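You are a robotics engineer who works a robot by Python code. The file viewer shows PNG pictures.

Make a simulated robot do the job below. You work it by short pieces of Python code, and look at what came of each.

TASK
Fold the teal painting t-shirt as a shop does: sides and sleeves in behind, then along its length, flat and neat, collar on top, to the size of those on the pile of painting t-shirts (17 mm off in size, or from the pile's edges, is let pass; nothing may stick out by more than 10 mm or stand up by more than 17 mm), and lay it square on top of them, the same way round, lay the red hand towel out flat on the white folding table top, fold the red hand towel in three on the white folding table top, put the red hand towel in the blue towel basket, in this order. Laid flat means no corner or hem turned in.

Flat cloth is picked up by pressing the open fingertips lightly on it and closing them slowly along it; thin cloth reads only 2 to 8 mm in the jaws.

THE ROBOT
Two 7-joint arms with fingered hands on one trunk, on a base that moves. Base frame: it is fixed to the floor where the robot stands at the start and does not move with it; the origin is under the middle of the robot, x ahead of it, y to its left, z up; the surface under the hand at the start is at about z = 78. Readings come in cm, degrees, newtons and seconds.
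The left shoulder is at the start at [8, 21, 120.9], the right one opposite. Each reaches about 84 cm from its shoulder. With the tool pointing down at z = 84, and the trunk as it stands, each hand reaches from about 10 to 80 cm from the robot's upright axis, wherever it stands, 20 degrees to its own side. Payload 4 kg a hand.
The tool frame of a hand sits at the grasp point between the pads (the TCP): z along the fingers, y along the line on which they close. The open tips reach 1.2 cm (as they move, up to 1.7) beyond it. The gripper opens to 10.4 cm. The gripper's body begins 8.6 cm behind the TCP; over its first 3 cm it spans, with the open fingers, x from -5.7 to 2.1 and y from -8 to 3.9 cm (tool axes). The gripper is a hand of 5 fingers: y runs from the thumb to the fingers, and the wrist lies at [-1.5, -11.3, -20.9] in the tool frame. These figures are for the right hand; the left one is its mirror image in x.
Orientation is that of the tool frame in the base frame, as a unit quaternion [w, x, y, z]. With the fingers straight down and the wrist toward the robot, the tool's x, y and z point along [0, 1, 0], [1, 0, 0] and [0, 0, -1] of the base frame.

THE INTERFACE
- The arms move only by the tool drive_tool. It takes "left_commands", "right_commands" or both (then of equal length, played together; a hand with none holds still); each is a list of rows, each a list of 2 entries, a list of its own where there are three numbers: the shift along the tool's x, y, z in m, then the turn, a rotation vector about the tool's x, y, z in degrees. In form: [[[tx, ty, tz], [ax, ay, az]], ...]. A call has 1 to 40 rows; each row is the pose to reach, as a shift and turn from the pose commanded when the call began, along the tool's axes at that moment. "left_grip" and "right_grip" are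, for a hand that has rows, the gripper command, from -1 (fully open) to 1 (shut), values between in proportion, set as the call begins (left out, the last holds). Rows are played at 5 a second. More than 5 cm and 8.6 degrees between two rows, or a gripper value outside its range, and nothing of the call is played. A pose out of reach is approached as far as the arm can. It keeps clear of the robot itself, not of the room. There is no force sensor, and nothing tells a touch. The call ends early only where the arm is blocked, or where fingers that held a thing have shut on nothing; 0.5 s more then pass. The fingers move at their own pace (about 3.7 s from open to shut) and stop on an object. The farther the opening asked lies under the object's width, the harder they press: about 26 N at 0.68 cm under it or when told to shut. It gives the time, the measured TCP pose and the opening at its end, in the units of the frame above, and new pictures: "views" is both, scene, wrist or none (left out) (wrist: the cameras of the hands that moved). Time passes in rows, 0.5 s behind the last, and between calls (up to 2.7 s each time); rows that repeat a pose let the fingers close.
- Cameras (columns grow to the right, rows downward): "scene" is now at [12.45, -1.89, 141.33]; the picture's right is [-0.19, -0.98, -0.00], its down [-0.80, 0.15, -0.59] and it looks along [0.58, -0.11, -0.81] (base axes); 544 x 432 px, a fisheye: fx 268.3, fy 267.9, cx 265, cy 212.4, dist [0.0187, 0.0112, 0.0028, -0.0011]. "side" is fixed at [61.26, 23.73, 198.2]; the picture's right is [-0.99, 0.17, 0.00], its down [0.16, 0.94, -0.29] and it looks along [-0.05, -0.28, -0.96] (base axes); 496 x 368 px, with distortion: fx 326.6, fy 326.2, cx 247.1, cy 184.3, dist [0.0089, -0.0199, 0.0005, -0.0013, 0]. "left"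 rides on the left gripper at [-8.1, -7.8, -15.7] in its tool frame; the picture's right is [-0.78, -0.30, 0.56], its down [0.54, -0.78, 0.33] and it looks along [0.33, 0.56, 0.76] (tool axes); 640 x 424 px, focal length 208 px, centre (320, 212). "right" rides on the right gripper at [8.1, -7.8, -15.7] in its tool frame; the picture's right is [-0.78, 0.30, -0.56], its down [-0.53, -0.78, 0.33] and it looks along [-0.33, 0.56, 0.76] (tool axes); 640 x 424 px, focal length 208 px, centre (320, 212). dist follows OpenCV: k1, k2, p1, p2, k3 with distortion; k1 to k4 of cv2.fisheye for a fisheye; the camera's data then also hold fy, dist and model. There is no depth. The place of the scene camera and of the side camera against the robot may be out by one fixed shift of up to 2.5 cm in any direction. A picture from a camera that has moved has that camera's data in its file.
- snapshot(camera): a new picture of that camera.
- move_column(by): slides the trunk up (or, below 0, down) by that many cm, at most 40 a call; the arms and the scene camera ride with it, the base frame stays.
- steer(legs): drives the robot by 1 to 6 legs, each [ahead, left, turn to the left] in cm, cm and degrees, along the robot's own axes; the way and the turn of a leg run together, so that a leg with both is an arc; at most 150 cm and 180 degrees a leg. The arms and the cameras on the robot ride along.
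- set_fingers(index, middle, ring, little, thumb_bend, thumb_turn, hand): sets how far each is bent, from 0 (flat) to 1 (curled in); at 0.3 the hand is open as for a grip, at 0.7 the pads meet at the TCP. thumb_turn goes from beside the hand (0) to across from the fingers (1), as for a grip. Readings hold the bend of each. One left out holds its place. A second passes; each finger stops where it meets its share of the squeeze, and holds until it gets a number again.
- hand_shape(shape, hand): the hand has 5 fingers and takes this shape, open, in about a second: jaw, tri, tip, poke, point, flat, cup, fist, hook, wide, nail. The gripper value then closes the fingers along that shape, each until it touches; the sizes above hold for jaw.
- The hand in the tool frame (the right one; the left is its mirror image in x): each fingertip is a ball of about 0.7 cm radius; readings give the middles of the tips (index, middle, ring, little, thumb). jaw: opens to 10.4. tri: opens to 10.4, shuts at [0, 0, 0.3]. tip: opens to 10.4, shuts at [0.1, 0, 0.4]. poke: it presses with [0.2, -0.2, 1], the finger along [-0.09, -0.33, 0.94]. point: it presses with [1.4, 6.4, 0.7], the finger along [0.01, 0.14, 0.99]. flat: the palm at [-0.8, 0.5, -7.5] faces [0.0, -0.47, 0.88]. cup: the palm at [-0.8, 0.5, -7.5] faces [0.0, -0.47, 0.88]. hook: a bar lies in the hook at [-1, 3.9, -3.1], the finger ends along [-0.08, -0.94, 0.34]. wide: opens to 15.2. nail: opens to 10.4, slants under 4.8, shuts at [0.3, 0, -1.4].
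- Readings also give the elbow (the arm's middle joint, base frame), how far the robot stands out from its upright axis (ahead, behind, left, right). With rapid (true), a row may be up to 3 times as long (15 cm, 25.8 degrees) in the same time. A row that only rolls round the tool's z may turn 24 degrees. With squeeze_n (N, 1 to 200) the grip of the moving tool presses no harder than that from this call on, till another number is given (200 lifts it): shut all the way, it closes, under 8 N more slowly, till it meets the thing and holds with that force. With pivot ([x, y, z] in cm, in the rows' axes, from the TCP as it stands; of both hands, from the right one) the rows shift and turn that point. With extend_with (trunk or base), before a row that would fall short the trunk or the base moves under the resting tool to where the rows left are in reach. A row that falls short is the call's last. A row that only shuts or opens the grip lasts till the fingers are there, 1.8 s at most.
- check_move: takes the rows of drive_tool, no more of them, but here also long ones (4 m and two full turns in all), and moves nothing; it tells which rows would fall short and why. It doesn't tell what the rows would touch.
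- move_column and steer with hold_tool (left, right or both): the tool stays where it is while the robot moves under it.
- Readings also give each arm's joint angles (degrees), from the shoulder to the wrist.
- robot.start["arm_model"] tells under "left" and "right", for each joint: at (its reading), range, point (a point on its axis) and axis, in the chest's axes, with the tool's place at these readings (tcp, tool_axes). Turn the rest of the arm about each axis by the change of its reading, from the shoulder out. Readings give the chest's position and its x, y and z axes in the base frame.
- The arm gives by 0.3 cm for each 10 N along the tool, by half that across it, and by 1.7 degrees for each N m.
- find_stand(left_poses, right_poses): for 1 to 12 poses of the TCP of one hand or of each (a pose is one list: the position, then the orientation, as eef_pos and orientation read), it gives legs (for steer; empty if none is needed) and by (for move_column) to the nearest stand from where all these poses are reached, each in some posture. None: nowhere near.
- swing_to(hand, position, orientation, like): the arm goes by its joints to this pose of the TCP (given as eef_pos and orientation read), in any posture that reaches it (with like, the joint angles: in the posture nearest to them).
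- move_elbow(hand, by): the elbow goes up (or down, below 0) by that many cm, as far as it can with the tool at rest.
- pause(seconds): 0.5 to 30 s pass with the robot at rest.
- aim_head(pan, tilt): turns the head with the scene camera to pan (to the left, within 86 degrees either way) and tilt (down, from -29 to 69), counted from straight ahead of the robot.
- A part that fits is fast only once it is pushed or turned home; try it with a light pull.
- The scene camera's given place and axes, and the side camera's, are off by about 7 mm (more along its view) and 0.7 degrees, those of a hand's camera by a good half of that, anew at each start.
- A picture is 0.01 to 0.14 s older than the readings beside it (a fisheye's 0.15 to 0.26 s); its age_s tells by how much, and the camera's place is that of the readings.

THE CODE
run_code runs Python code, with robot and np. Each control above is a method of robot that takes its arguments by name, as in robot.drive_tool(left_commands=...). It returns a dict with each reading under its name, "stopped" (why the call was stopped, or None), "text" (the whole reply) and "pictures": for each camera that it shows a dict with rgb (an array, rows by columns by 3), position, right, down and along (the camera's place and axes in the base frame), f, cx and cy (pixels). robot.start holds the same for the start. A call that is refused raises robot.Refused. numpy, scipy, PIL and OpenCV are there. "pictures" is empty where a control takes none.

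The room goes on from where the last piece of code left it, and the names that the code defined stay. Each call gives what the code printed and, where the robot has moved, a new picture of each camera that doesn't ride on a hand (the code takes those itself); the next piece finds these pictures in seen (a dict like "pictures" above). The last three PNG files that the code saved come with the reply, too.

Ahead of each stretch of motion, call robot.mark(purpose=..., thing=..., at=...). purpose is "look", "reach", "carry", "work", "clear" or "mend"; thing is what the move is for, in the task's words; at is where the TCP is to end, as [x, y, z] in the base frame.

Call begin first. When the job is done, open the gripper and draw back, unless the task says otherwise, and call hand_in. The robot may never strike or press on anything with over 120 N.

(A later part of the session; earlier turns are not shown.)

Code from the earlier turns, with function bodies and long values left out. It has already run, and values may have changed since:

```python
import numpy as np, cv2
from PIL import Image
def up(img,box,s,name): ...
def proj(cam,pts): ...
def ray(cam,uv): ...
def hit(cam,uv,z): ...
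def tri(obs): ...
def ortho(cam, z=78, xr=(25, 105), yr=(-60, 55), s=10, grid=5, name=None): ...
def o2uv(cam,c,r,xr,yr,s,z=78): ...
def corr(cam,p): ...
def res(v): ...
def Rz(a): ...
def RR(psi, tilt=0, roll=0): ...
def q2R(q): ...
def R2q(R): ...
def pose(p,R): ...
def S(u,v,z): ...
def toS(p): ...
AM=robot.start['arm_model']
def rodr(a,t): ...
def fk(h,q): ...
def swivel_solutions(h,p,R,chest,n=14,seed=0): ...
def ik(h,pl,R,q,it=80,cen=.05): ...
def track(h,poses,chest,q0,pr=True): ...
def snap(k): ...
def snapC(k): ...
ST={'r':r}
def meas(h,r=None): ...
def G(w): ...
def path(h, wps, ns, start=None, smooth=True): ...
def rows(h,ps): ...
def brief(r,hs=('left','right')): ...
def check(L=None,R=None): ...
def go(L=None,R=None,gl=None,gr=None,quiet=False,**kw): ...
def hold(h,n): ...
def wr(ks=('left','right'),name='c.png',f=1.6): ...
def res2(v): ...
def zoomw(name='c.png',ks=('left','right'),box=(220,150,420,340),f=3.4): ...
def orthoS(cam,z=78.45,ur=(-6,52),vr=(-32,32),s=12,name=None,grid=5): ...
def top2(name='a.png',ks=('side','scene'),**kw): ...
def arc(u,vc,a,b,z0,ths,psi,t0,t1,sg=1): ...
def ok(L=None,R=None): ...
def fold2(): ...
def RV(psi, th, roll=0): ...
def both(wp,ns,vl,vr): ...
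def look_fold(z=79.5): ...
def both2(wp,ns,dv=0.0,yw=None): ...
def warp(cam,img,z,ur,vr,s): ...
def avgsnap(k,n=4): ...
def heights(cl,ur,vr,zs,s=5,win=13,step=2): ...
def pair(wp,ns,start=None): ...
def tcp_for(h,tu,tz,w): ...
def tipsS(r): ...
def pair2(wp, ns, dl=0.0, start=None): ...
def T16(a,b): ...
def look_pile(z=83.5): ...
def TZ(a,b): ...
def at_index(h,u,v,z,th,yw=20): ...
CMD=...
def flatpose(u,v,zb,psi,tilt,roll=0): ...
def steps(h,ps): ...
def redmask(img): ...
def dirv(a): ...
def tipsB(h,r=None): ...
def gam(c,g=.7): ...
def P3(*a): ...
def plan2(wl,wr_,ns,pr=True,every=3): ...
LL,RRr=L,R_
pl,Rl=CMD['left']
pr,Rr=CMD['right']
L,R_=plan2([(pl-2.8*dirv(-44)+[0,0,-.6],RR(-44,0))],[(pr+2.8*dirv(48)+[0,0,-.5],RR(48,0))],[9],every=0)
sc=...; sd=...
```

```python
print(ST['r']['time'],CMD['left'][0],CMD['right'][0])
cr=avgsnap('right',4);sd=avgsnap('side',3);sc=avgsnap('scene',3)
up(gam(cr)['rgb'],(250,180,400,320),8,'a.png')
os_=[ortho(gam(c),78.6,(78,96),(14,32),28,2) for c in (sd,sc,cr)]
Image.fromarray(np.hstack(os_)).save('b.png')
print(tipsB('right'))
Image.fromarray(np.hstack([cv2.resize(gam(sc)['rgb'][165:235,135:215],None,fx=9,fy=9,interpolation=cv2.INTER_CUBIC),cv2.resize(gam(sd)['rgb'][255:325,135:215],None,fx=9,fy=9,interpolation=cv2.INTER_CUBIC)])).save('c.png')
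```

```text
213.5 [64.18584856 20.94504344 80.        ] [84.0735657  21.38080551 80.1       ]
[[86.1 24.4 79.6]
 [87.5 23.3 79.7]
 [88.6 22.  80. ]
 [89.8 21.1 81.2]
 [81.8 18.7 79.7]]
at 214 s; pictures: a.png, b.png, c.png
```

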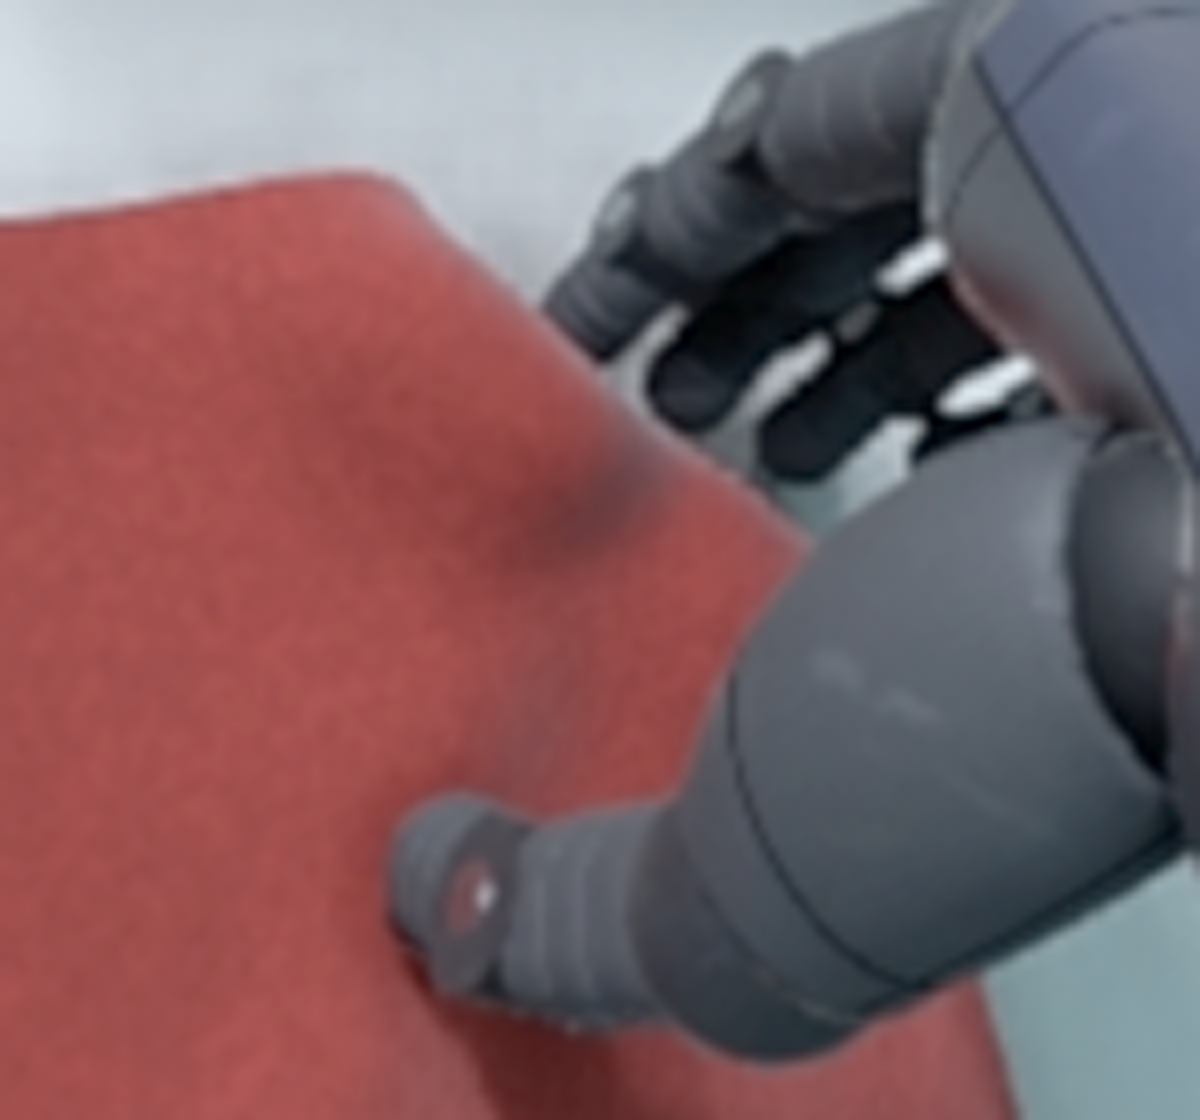

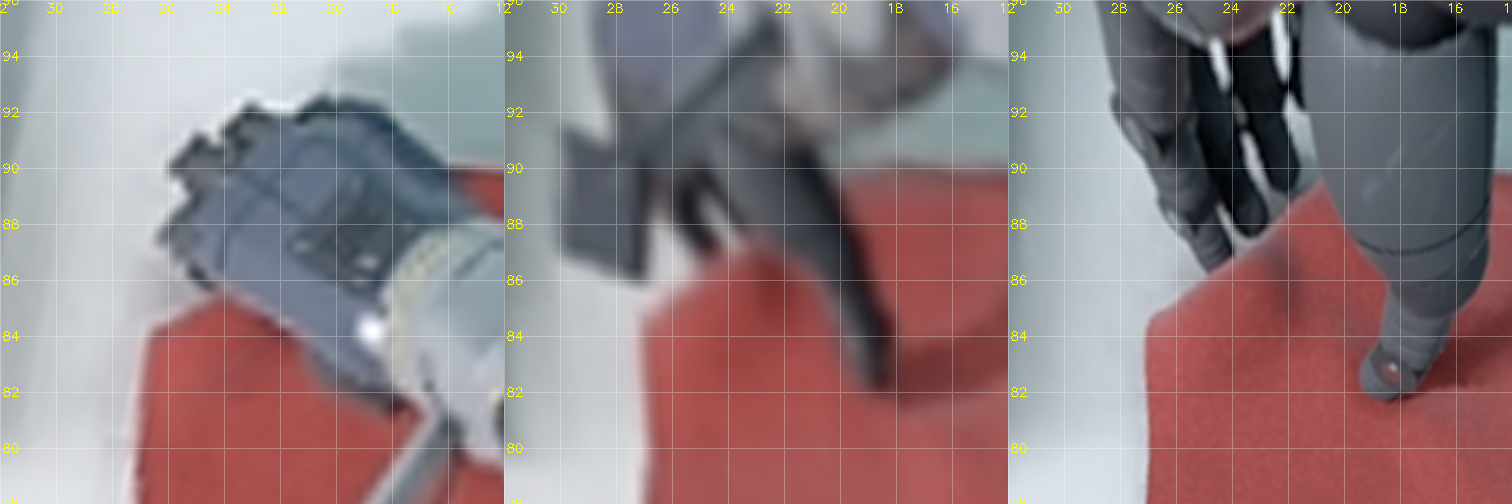

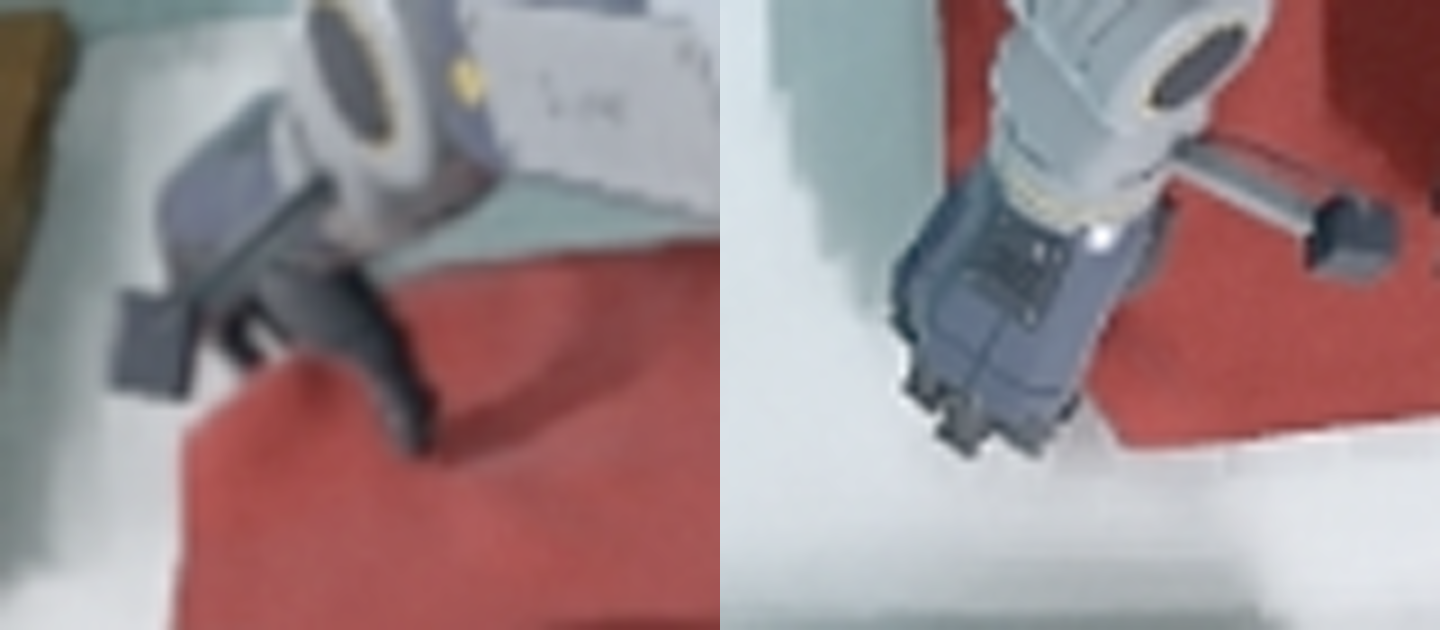

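```python
pl,Rl=CMD['left'];pr,Rr=CMD['right']
psA=45;RA=RR(psA,0);d=dirv(psA)
pA=P3(82.2,19.6,79.1)
robot.mark(purpose='mend',thing='red hand towel (corner turned under)',at=[float(x) for x in pA])
L,R_=plan2([(pl+[0,0,3],RR(-46,2)),(P3(61,21,87),RR(-54,6)),(P3(58,21,89),RR(-60,8))],[(pr+[0,0,2.3],RR(47,0)),(pA+[0,0,2.6],RA),(pA,RA)],[2,2,3],every=0)
if ok(L,R_)[0]:
    r=go(L,R_);print(tipsB('right'))
    Pa=snap('right')
    up(gam(Pa)['rgb'],(220,170,420,330),6,'a.png')
```

```text
(np.float64(2.64), np.float64(4.47)) (np.float64(1.63), np.float64(1.0)) (True, 'every row is in reach')
sep [19.9 19.9 20.5 21.9 23.5 25.  26.2]
t 215.5 stopped None chest z 120.81
  left [57.94 20.94 89.11] dev [-0.06 -0.06  0.11] [-0.1  0.2 -0.1] w 5.57 bend [0.48, 0.48, 0.48, 0.49, 0.49, 1.0] q [ -42    4   63  120   43 -108  -63] el [29.8, 23.9, 90.8]
    tips z [89.24 89.12 89.61 90.91 88.41] y [3.42, 3.49, 3.6, 3.67, -3.59]
  right [82.64 19.68 79.57] dev [0.44 0.08 0.47] [ 0.6 -0.4 -0. ] w 5.49 bend [0.49, 0.5, 0.48, 0.49, 0.48, 1.0] q [ -20   83 -147   35  -36   17  172] el [58.7, -6.6, 118.8]
    tips z [79.24 79.29 79.56 80.82 79.23] y [3.36, 3.34, 3.45, 3.62, -3.65]
[[84.6 22.5 79.2]
 [85.8 21.3 79.3]
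 [87.  20.2 79.6]
 [88.2 19.2 80.8]
 [80.1 17.1 79.2]]
at 216 s; pictures: scene, side, a.png
```

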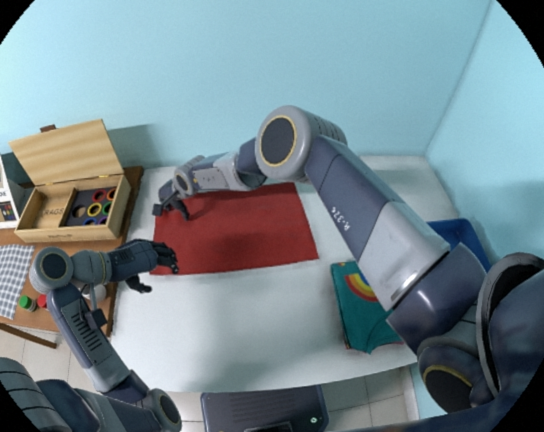

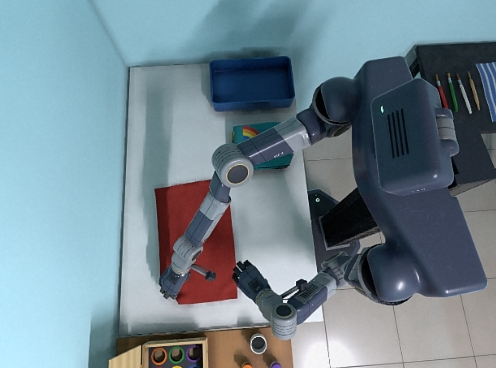

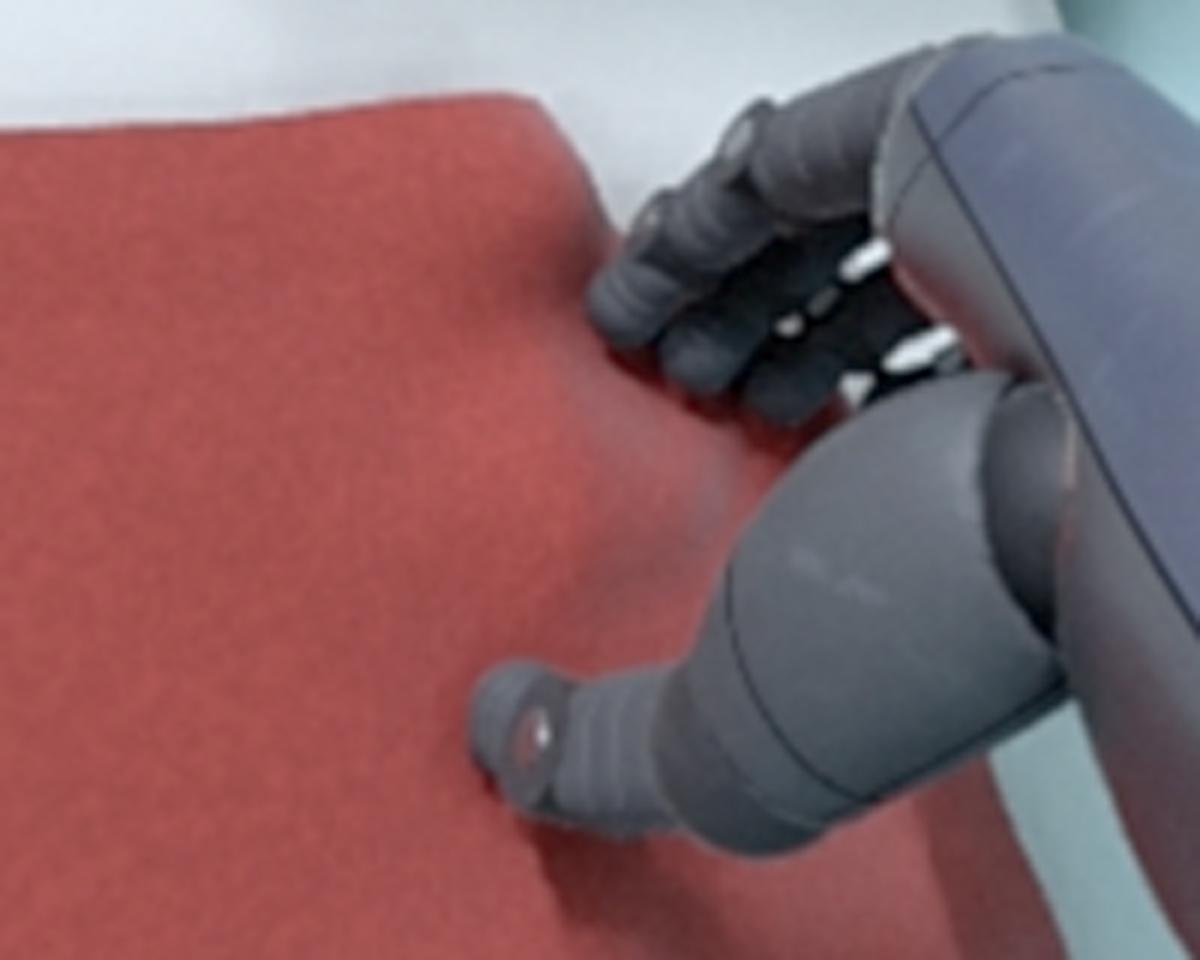

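```python
pr,Rr=CMD['right']
psA=47;RA=RR(psA,0);d=dirv(psA)
pA=P3(79.9,17.0,79.0)
robot.mark(purpose='mend',thing='red hand towel (corner turned under)',at=[float(x) for x in pA])
R1=path('right',[(pr+[0,0,2.0],RA),(pA+[0,0,2.0],RA),(pA,RA)],[2,2,2])
pc=pA-2.8*d
R2=path('right',[(pc,RA)],[9],start=R1[-1]);R2+=[R2[-1]]*2
R3=path('right',[(pc+[0,0,3],RR(psA,4)),(pc-2.5*d+[0,0,11.5],RR(psA,28))],[2,5],start=R2[-1])
print(ok(None,R1+R2+R3))
if ok(None,R1+R2+R3)[0]:
    r=go(None,R1);print(tipsB('right'));Pa=snap('right')
    r=go(None,R2,gr=1);Pb=snap('right')
    Image.fromarray(np.vstack([cv2.resize(gam(c)['rgb'][170:330,200:440],None,fx=4,fy=4,interpolation=cv2.INTER_CUBIC) for c in (Pa,Pb)])).save('a.png')
```

```text
(False, 'right hand would fall short: row 4, 5, 6, 7, 8, 9, 10, 11, 12, 13, 14, 15, 16, 17, 18, 19, 20, 21, 22 (row 4: joint 3, 7 at its end (1 is at the shoulder); short by 1.0 cm and 1.0 degrees; another posture of the arm reaches the last pose; with extend_with the robot looks for a place from which the rows are in reach)')
at 216 s; pictures: scene, side
```

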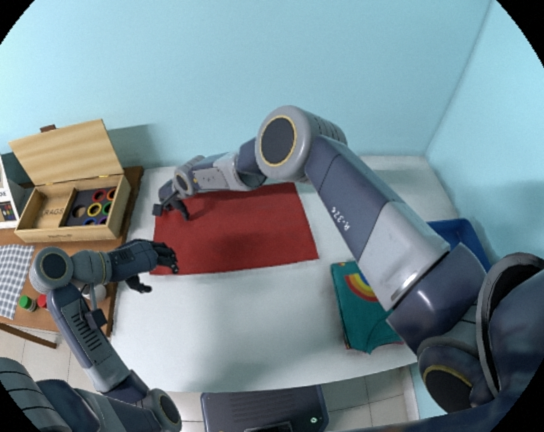

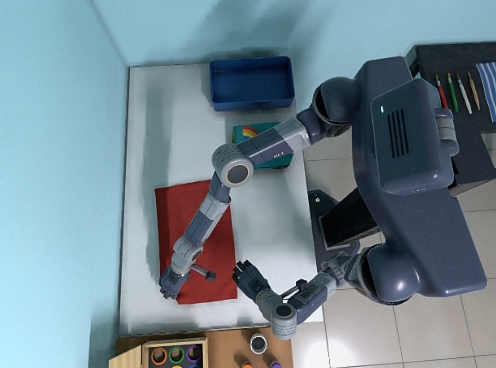

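```python
print(ST['r']['chest position'],ST['r']['right_joint angles'])
def sols(h,p,R,chest=None,n=60,seed=0):
    chest=np.array(chest if chest is not None else ST['r']['chest position'],float);rng=np.random.default_rng(seed);rg=AM[h]['rg'];out=[]
    for i in range(n):
        q0=rng.uniform(rg[:,0]*.8,rg[:,1]*.8);q0[3]=60
        q,e=ik(h,np.asarray(p)-chest,R,q0)
        if e<.2:
            el=fk(h,q)[2][3]+chest;mg=np.minimum(q-rg[:,0],rg[:,1]-q).min();out.append((el[2],np.round(q).astype(int),el.round(0),mg))
    out.sort(key=lambda x:x[0])
    for o in out: print(o[1],o[2],round(o[3]))
sols('right',pA,RA,n=30)
```

```text
[22.2, 5.18, 120.81] [-19.6, 83.0, -146.8, 34.7, -35.7, 17.4, 172.4]
[-27  44  -3  47  15 -55 -22] [47. -7. 98.] 45
[-21  44 -17  47  22 -54 -17] [48. -9. 98.] 45
[-37  45  20  47   4 -56 -30] [45. -3. 98.] 45
[ -15   46  -33   47 -150   52  169] [ 50. -12.  99.] 3
[ -15   46  -33   47 -150   52  169] [ 50. -12.  99.] 3
[ -15   46  -34   47 -150   52  169] [ 50. -12.  99.] 3
[ -14   47  -34   47 -149   52  169] [ 50. -12.  99.] 3
[ -14   47  -34   47 -149   52  169] [ 50. -12.  99.] 3
[ -14   47  -35   47 -149   51  169] [ 50. -12.  99.] 3
[-44  48  39  47  -6 -56 -37] [44. -0. 99.] 45
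[ -7  52 -58  47  44 -47  -2] [ 53. -15. 102.] 45
[-50  53  61  47 -19 -55 -46] [ 44.   4. 102.] 45
[ -5  55 -65  47  48 -45   0] [ 54. -15. 103.] 45
[-52  55  66  47 -22 -54 -48] [ 44.   4. 103.] 45
[-54  61  82  47 -33 -51 -56] [ 44.   7. 106.] 45
[ -3  62 -83  47  60 -39   6] [ 56. -16. 106.] 45
[-52  74 111  47 127  42 112] [ 46.   8. 113.] 36
[-52  74 111  47 126  42 112] [ 46.   8. 113.] 36
at 216 s; pictures: none, as the robot has not moved
```

```python
for psA in (30,55,62,70):
    RA=RR(psA,0);d=dirv(psA)
    pf=P3(82.3,19.6,79.0);pA=pf-3.5*d
    R1=path('right',[(pr+[0,0,2.0],RR((45+psA)/2,0)),(pA+[0,0,2.0],RA),(pA,RA)],[2,2,2])
    pc=pA-2.8*d
    R2=path('right',[(pc,RA)],[9],start=R1[-1]);R2+=[R2[-1]]*2
    R3=path('right',[(pc+[0,0,3],RR(psA,4)),(pc-2.5*d+[0,0,11.5],RR(psA,28))],[2,5],start=R2[-1])
    print(psA,ok(None,R1+R2+R3))
ch=[26.2,7,117.8]
for p,ps,t in (((85,12,79.3),80,0),((85,-3,95),80,10),((85,-3,79.3),80,0),((85,12,95),80,10)):
    print(p,ps);sols('right',P3(*p),RR(ps,t),chest=ch,n=10)
```

```text
30 (False, 'right hand would fall short: row 1, 2, 3, 4, 5, 6, 7, 8, 9, 10, 11, 12, 13, 14, 15, 16, 17, 18, 19, 20, 21, 22, 23, 24 (row 1: joint 3, 7 at its end (1 is at the shoulder); short by 1.3 cm and 4.0 degrees; another posture of the arm reaches the last pose; with extend_with the robot looks for a place from which the rows are in reach)')
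55 (True, 'every row is in reach')
62 (True, 'every row is in reach')
70 (True, 'every row is in reach')
(85, 12, 79.3) 80
[-14  53  -6  38  39 -74 -67] [56. -9. 98.] 36
[-21  53  15  38  23 -77 -72] [55. -5. 98.] 36
[   1   60  -57   38 -102   62  121] [ 59. -16. 102.] 36
[  1  61 -61  38 -98  61 121] [ 60. -16. 103.] 36
[  2  62 -63  38 -97  60 121] [ 60. -16. 103.] 36
[-36  68  85  38 -34 -75 -93] [ 55.   4. 107.] 36
[  4  72 -95  38 -63  50 119] [ 62. -18. 109.] 36
(85, -3, 95) 80
[ 15  57 -22  59  65 -95 -63] [ 57. -21. 100.] 20
[  -7   58   23   59   29 -109  -76] [ 58. -10. 100.] 6
[ 23  62 -40  59  80 -87 -61] [ 57. -25. 102.] 28
[ 30  68 -59  59 -84  79 120] [ 57. -29. 106.] 36
[ 30  69 -61  59 -82  77 120] [ 57. -29. 106.] 38
[ 31  71 -65  59 -79  76 119] [ 57. -30. 107.] 39
[ 34  86 -93  59 -49  62 112] [ 58. -32. 116.] 38
[ -24   90  100   59  -53 -101 -113] [ 60.   0. 118.] 14
[  21  110 -145   59 -162  -55  -99] [ 59. -25. 130.] 2
(85, -3, 79.3) 80
[ -5  48  14  46  26 -90 -84] [ 55. -11.  96.] 25
[  9  49 -20  46  51 -83 -76] [ 55. -18.  97.] 32
[-16  53  44  46   4 -92 -93] [56. -6. 99.] 23
[ 22  57 -61  46 -98  71 110] [ 56. -25. 101.] 44
[ 23  59 -64  46 -95  69 110] [ 57. -25. 102.] 44
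[ 23  59 -66  46 -93  69 110] [ 57. -26. 102.] 44
[ -24   69   89   46  -38  -87 -110] [ 59.  -1. 107.] 28
[ 25  71 -95  46 -64  57 108] [ 59. -28. 108.] 44
(85, 12, 95) 80
[-12  58   0  55  43 -90 -58] [ 58.  -9. 100.] 25
[ -4  59 -19  55  57 -85 -54] [ 59. -13. 101.] 30
[  8  66 -50  55 -99  73 131] [ 60. -19. 105.] 41
[ 10  68 -55  55 -95  70 131] [ 61. -20. 106.] 41
[ 10  69 -57  55 -93  69 132] [ 61. -21. 106.] 40
[ 12  71 -61  55  91 -67 -48] [ 61. -21. 107.] 48
[-40  85  91  55 -40 -91 -96] [ 56.   7. 115.] 24
[   2  109 -147   55 -160  -44  -88] [ 62. -16. 129.] 0
at 216 s; pictures: scene, side
```

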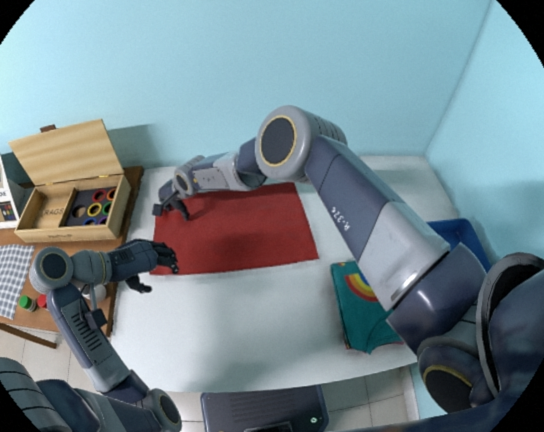

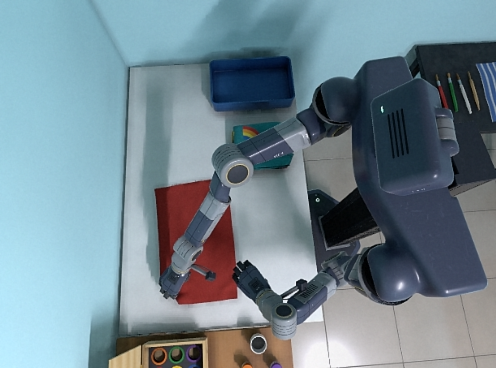

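```python
psA=58;RA=RR(psA,0);d=dirv(psA)
pf=P3(82.1,19.3,79.0);pA=pf-3.5*d
robot.mark(purpose='mend',thing='red hand towel (corner turned under)',at=[float(x) for x in pA])
R1=path('right',[(pr+[0,0,2.0],RR(52,0)),(pA+[0,0,2.0],RA),(pA,RA)],[2,2,2])
pc=pA-2.8*d
R2=path('right',[(pc,RA)],[9],start=R1[-1]);R2+=[R2[-1]]*2
R3=path('right',[(pc+[0,0,3],RR(psA,4)),(pc-2.5*d+[0,0,11.5],RR(psA,28))],[2,5],start=R2[-1])
print(ok(None,R1+R2+R3))
if ok(None,R1+R2+R3)[0]:
    r=go(None,R1);print(tipsB('right'));Pa=snap('right')
    r=go(None,R2,gr=1);Pb=snap('right')
    Image.fromarray(np.vstack([cv2.resize(gam(c)['rgb'][170:330,200:440],None,fx=4,fy=4,interpolation=cv2.INTER_CUBIC) for c in (Pa,Pb)])).save('a.png')
```

```text
(True, 'every row is in reach')
t 217.2 stopped None chest z 120.82
  right [80.46 16.34 79.4 ] dev [0.21 0.01 0.4 ] [ 0.  -0.4 -0. ] w 5.63 bend [0.49, 0.49, 0.48, 0.49, 0.48, 1.0] q [  -9   83 -135   44  -37   20  150] el [60.0, -12.4, 118.5]
    tips z [79.04 79.09 79.39 80.65 79.09] y [3.36, 3.5, 3.45, 3.62, -3.65]
[[81.8 19.5 79. ]
 [83.2 18.7 79.1]
 [84.6 17.8 79.4]
 [85.9 17.2 80.7]
 [78.6 13.2 79.1]]
t 219.8 stopped None chest z 120.8
  right [79.05 14.06 79.49] dev [0.29 0.1  0.49] [-0.  -0.5 -0. ] w 0.0 bend [0.68, 0.7, 0.72, 0.72, 0.7, 1.0] q [  -5   86 -138   52  -38   15  151] el [60.2, -14.4, 120.2]
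    tips z [79.11 79.   79.49 80.75 79.13] y [0.79, 0.46, -0.07, 0.19, -1.19]
at 220 s; pictures: scene, side, a.png
```

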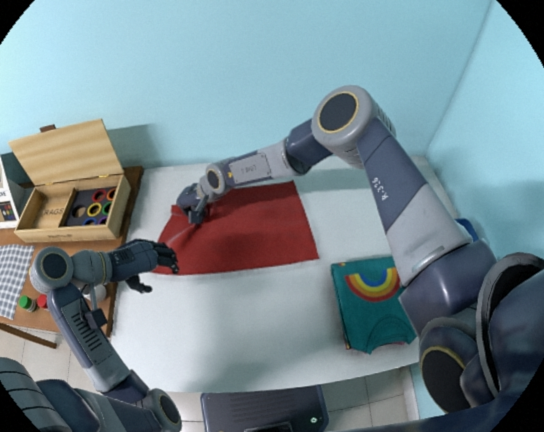

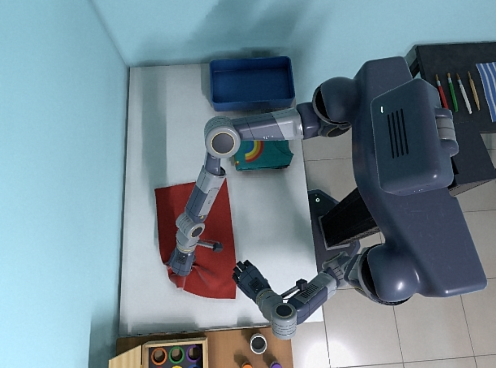

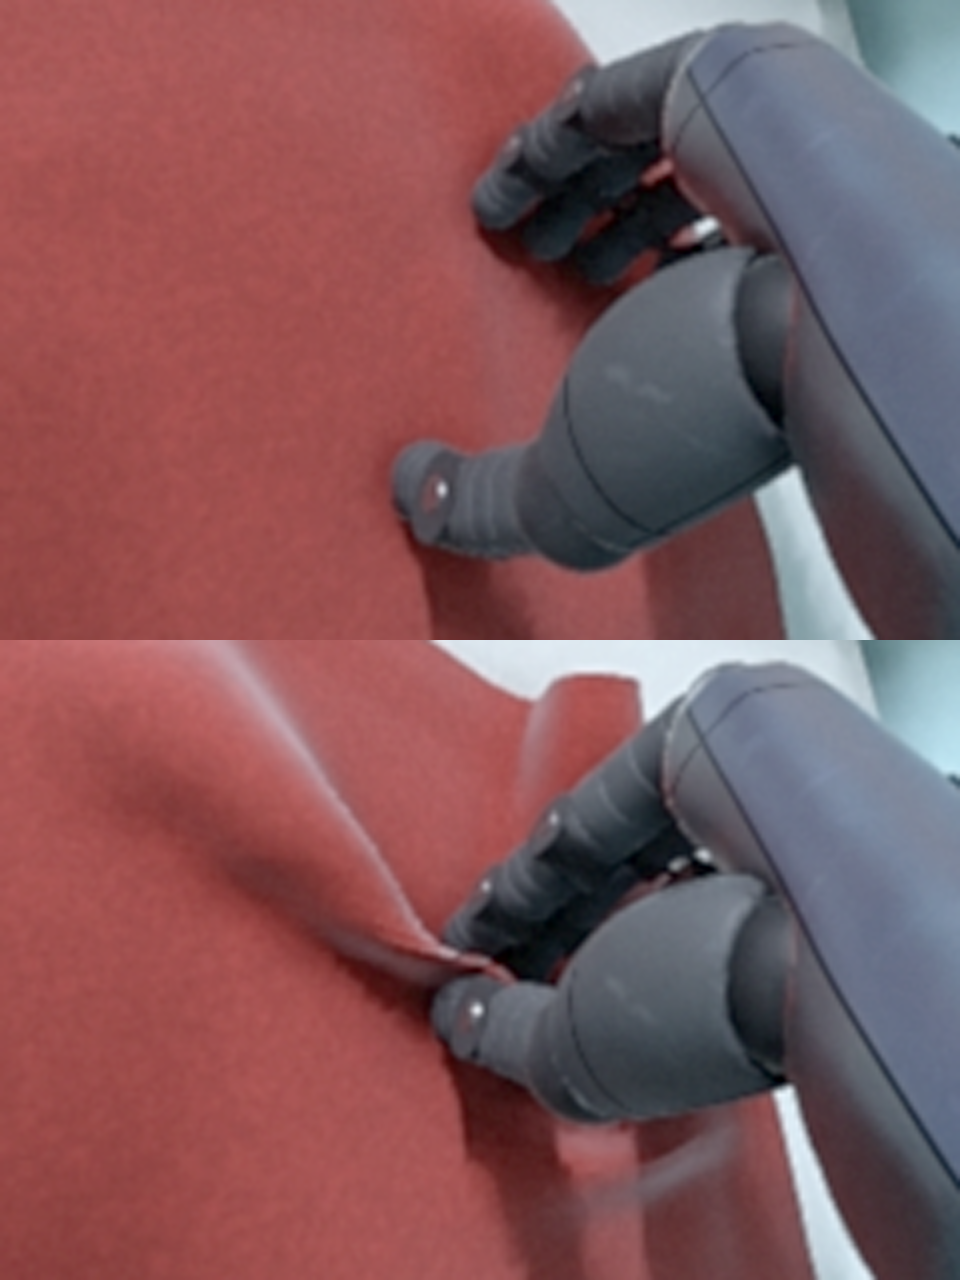

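```python
robot.mark(purpose='mend',thing='red hand towel (lift the turned corner free)',at=[float(x) for x in R3[-1][0]])
r=go(None,R3)
P4=wr()
sd=snapC('side');sc=snapC('scene')
Image.fromarray(np.hstack([cv2.resize(gam(sc)['rgb'][160:290,130:270],None,fx=5.5,fy=5.5,interpolation=cv2.INTER_CUBIC),cv2.resize(gam(sd)['rgb'][195:325,125:265],None,fx=5.5,fy=5.5,interpolation=cv2.INTER_CUBIC)])).save('a.png')
```

```text
t 222.1 stopped None chest z 120.8
  right [77.51 11.72 90.52] dev [ 0.07 -0.12  0.02] [-0.   0.1  0.1] w 0.0 bend [0.67, 0.7, 0.72, 0.72, 0.7, 1.0] q [  26   81 -116   82  -49   -2  134] el [56.4, -30.1, 117.2]
    tips z [90.37 90.33 90.47 91.69 89.81] y [0.67, 0.48, -0.07, 0.19, -0.98]
at 223 s; pictures: scene, side, c.png, a.png
```

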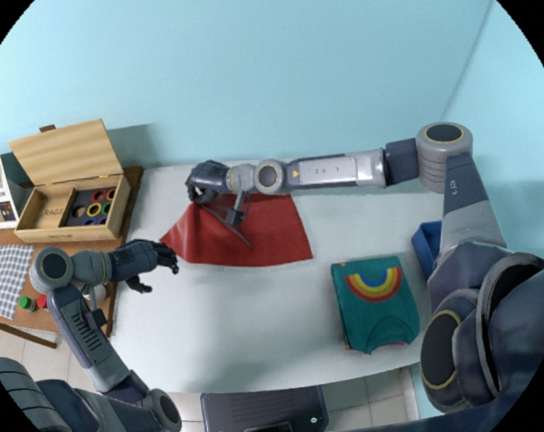

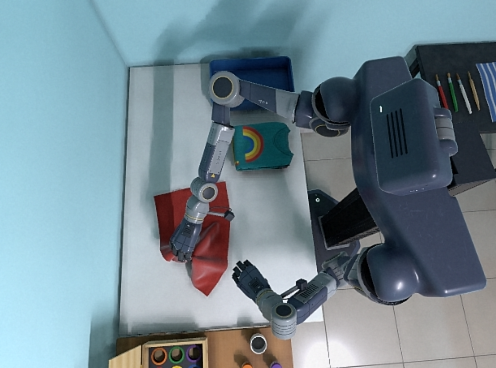

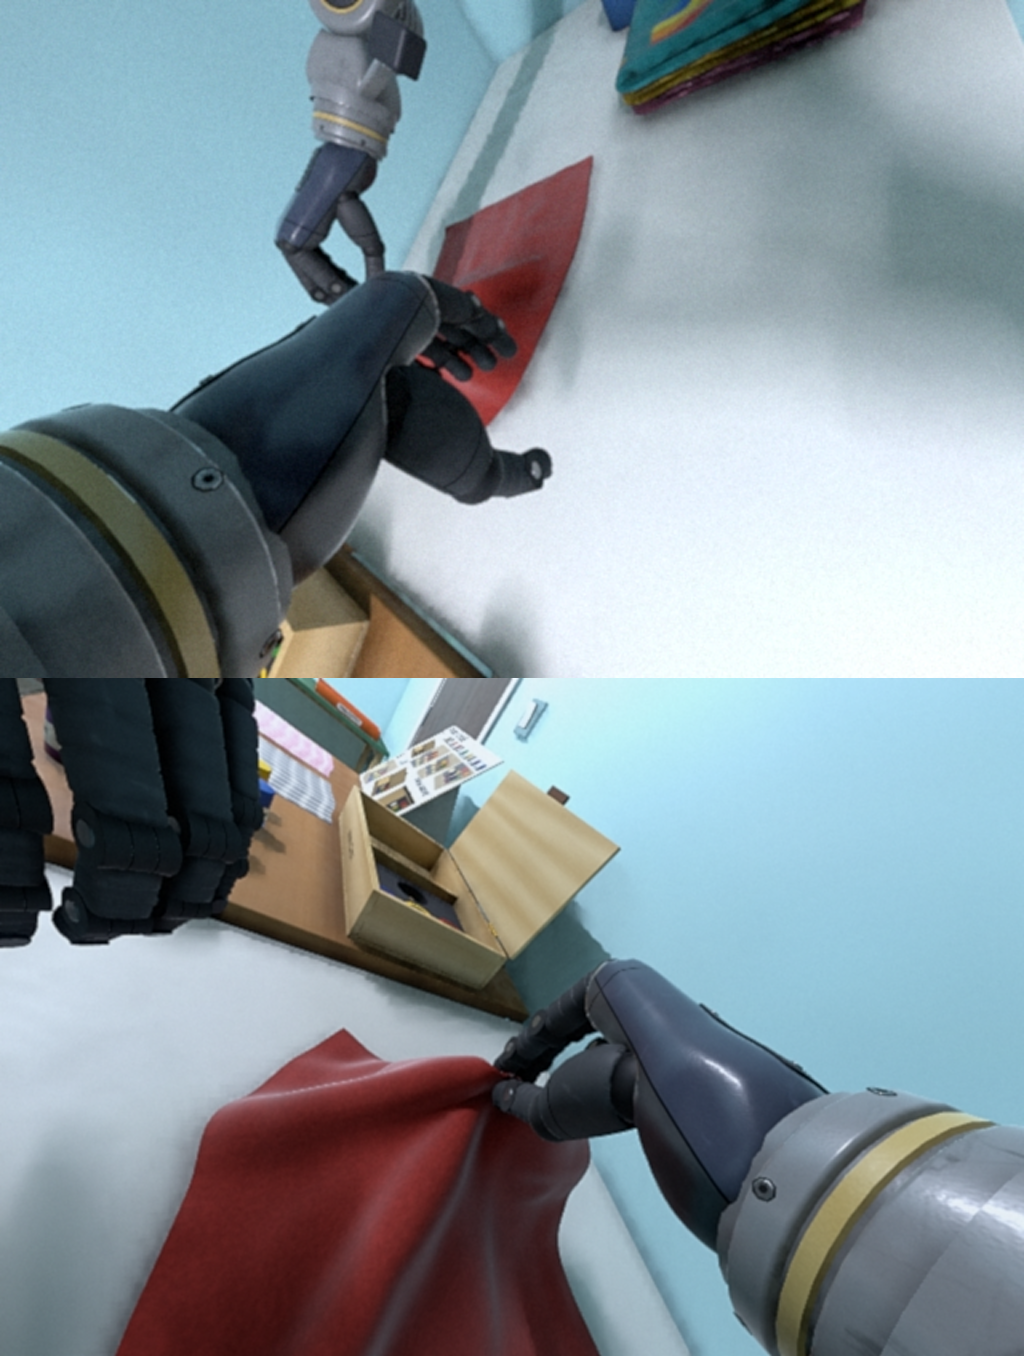

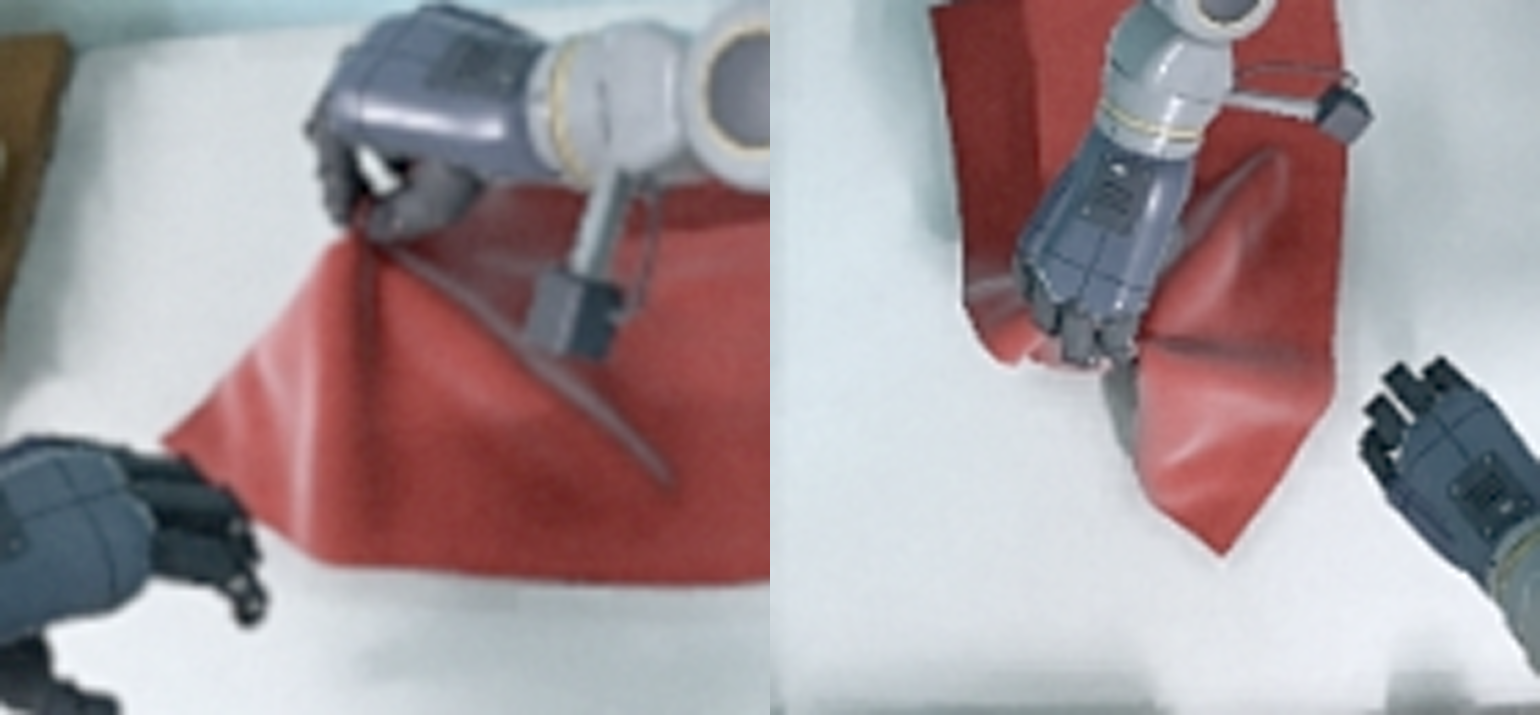

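```python
sd=avgsnap('side',5)
up(gam(sd)['rgb'],(150,235,230,300),15,'a.png')
ortho(gam(sd),80,(58,96),(-20,30),24,5,'b.png')
print(proj(sd,[[77.5,11.7,90.5],[77.5,11.7,78],[81,17,78],[81,17,82]]))
cr=avgsnap('right',3);up(gam(cr)['rgb'],(200,190,420,400),5,'c.png')
```

```text
[[187.78655081 254.81761524]
 [193.64650733 257.7316131 ]
 [185.63018116 274.37397988]
 [183.58948979 274.05894184]]
at 223 s; pictures: a.png, b.png, c.png
```

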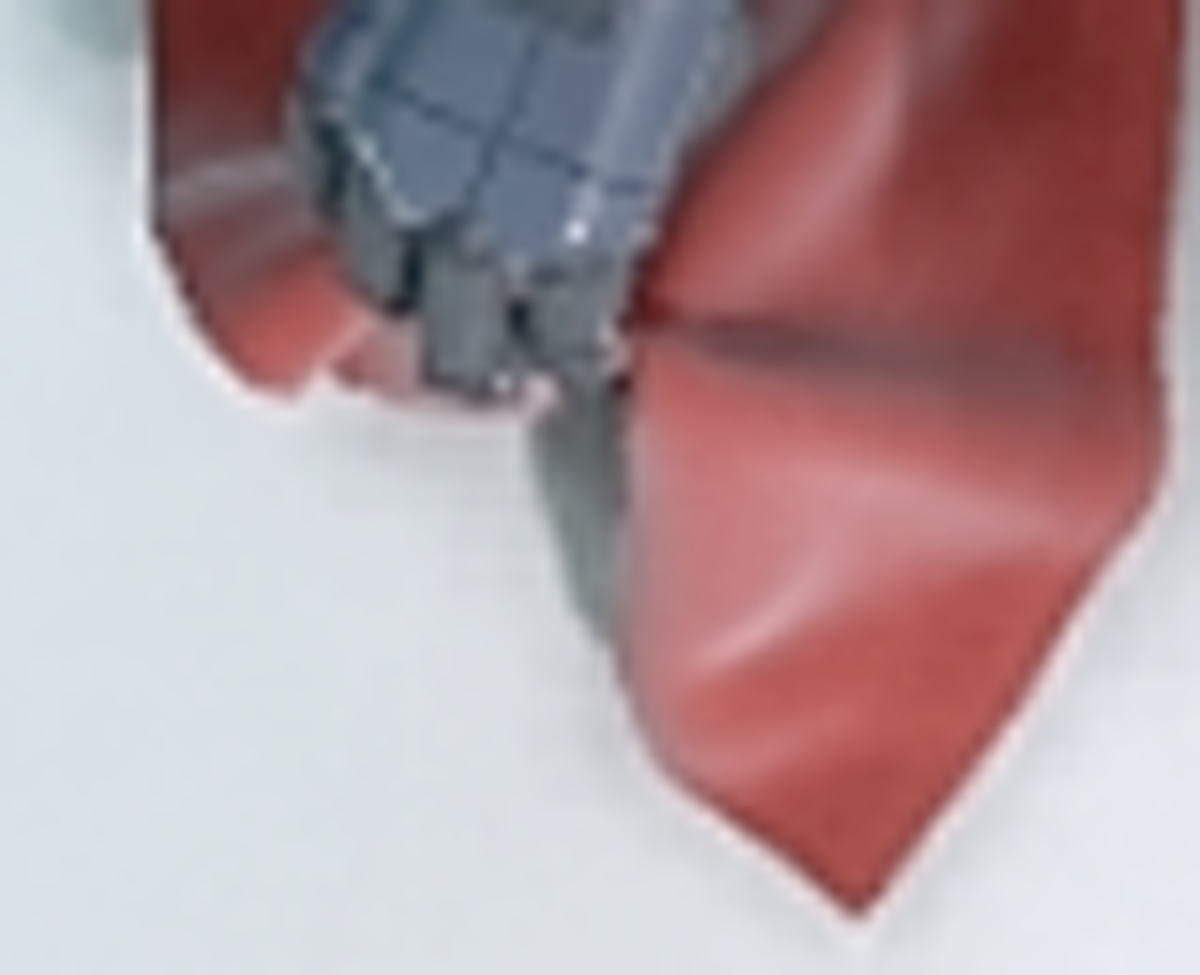

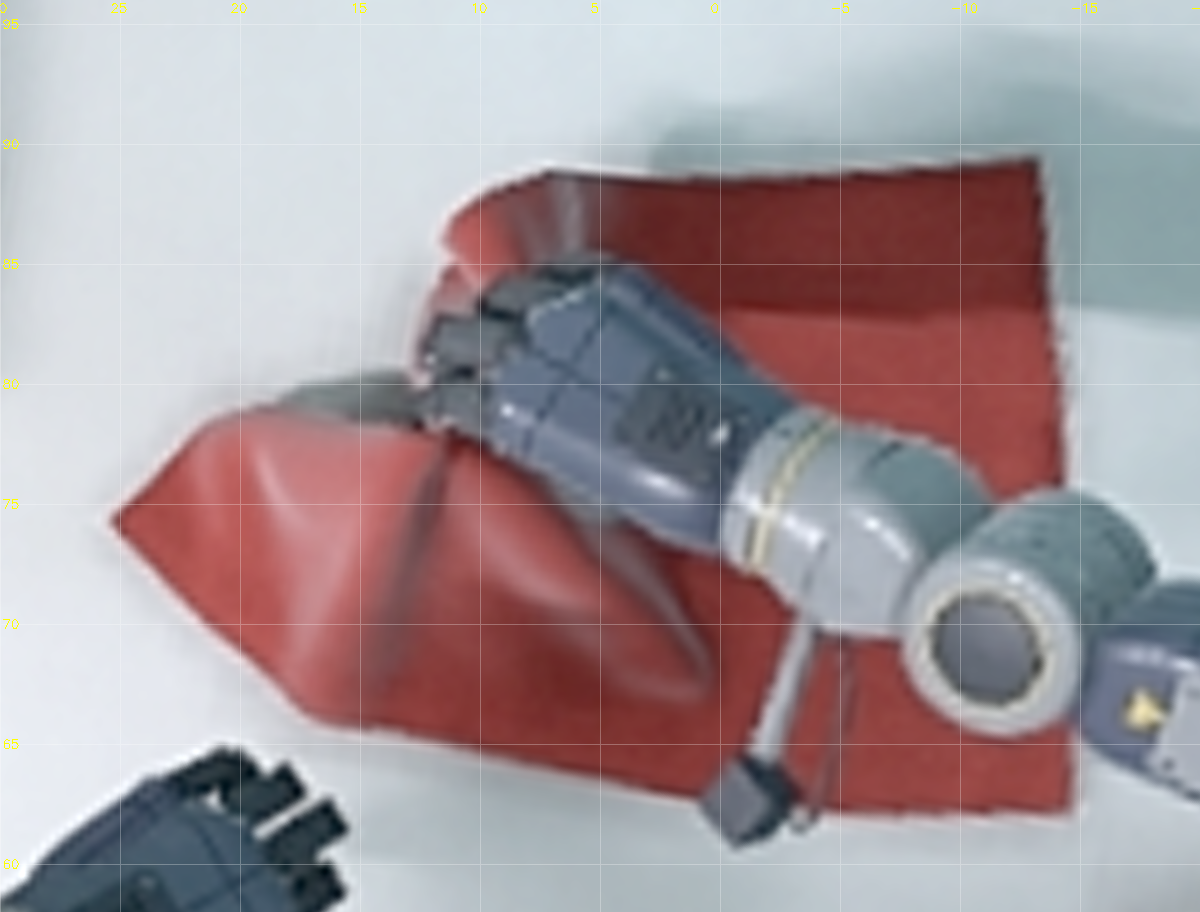

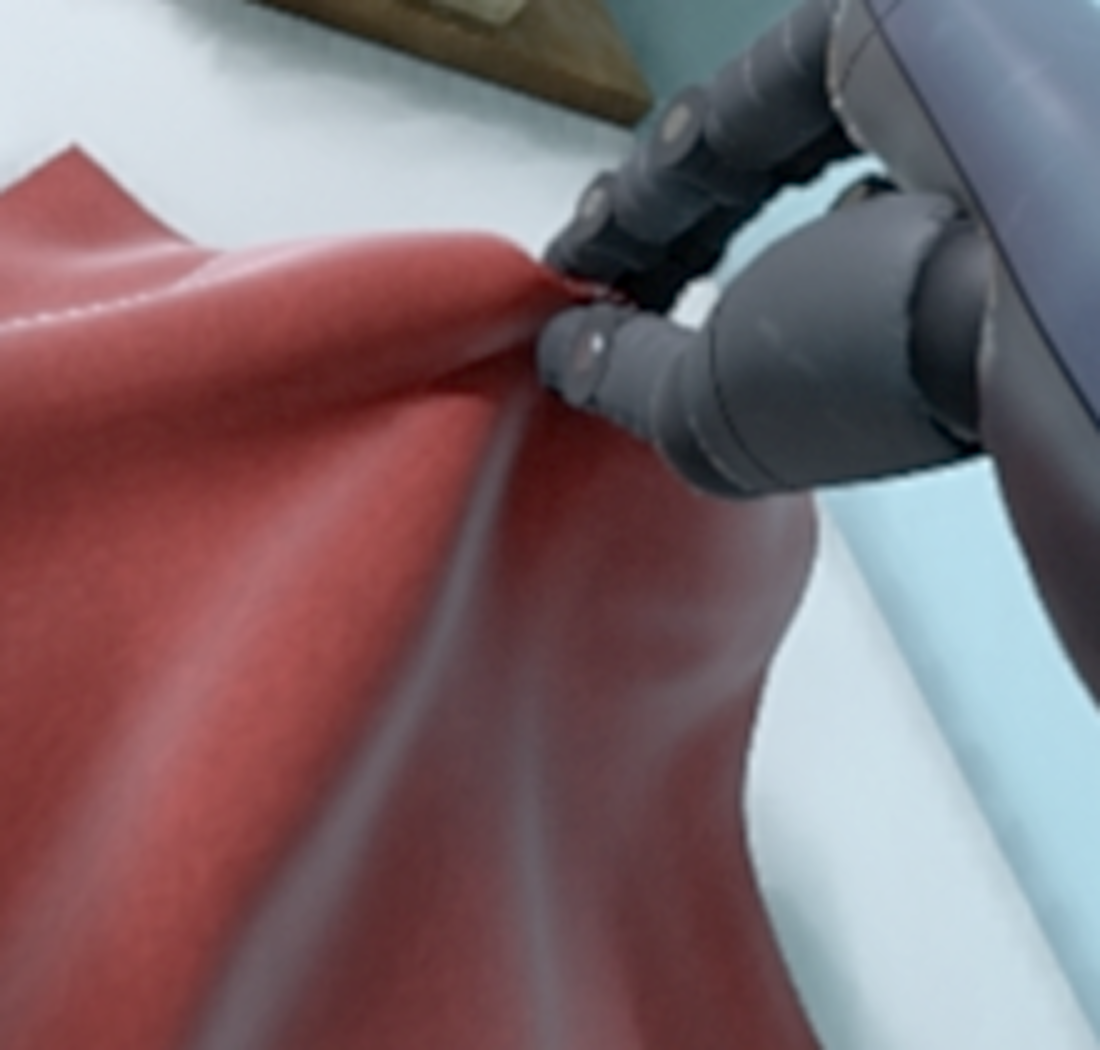

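```python
pr,Rr=CMD['right']
R_=path('right',[(pr+[-1,-1.5,5.5],RR(60,48))],[4]);print(steps('right',R_),ok(None,R_))
robot.mark(purpose='mend',thing='red hand towel (lift the turned corner free)',at=[float(x) for x in R_[-1][0]])
if ok(None,R_)[0]:
    r=go(None,R_)
    P4=wr()
    sd=snapC('side');sc=snapC('scene')
    Image.fromarray(np.hstack([cv2.resize(gam(sc)['rgb'][150:280,140:280],None,fx=5.5,fy=5.5,interpolation=cv2.INTER_CUBIC),cv2.resize(gam(sd)['rgb'][215:295,150:235],None,fx=8.9375,fy=8.9375,interpolation=cv2.INTER_CUBIC)])).save('a.png')
```

```text
(np.float64(1.45), np.float64(5.02)) (True, 'every row is in reach')
t 224.9 stopped None chest z 120.81
  right [76.49 10.29 95.93] dev [ 0.05 -0.05 -0.07] [-0.2  0.  -0.1] w 0.0 bend [0.66, 0.7, 0.72, 0.72, 0.7, 1.0] q [ 42  46 -86  86 -63  19 108] el [44.8, -31.7, 99.9]
    tips z [96.07 95.95 95.87 96.91 95.08] y [0.69, 0.53, -0.07, 0.19, -0.86]
at 227 s; pictures: scene, side, c.png, a.png
```

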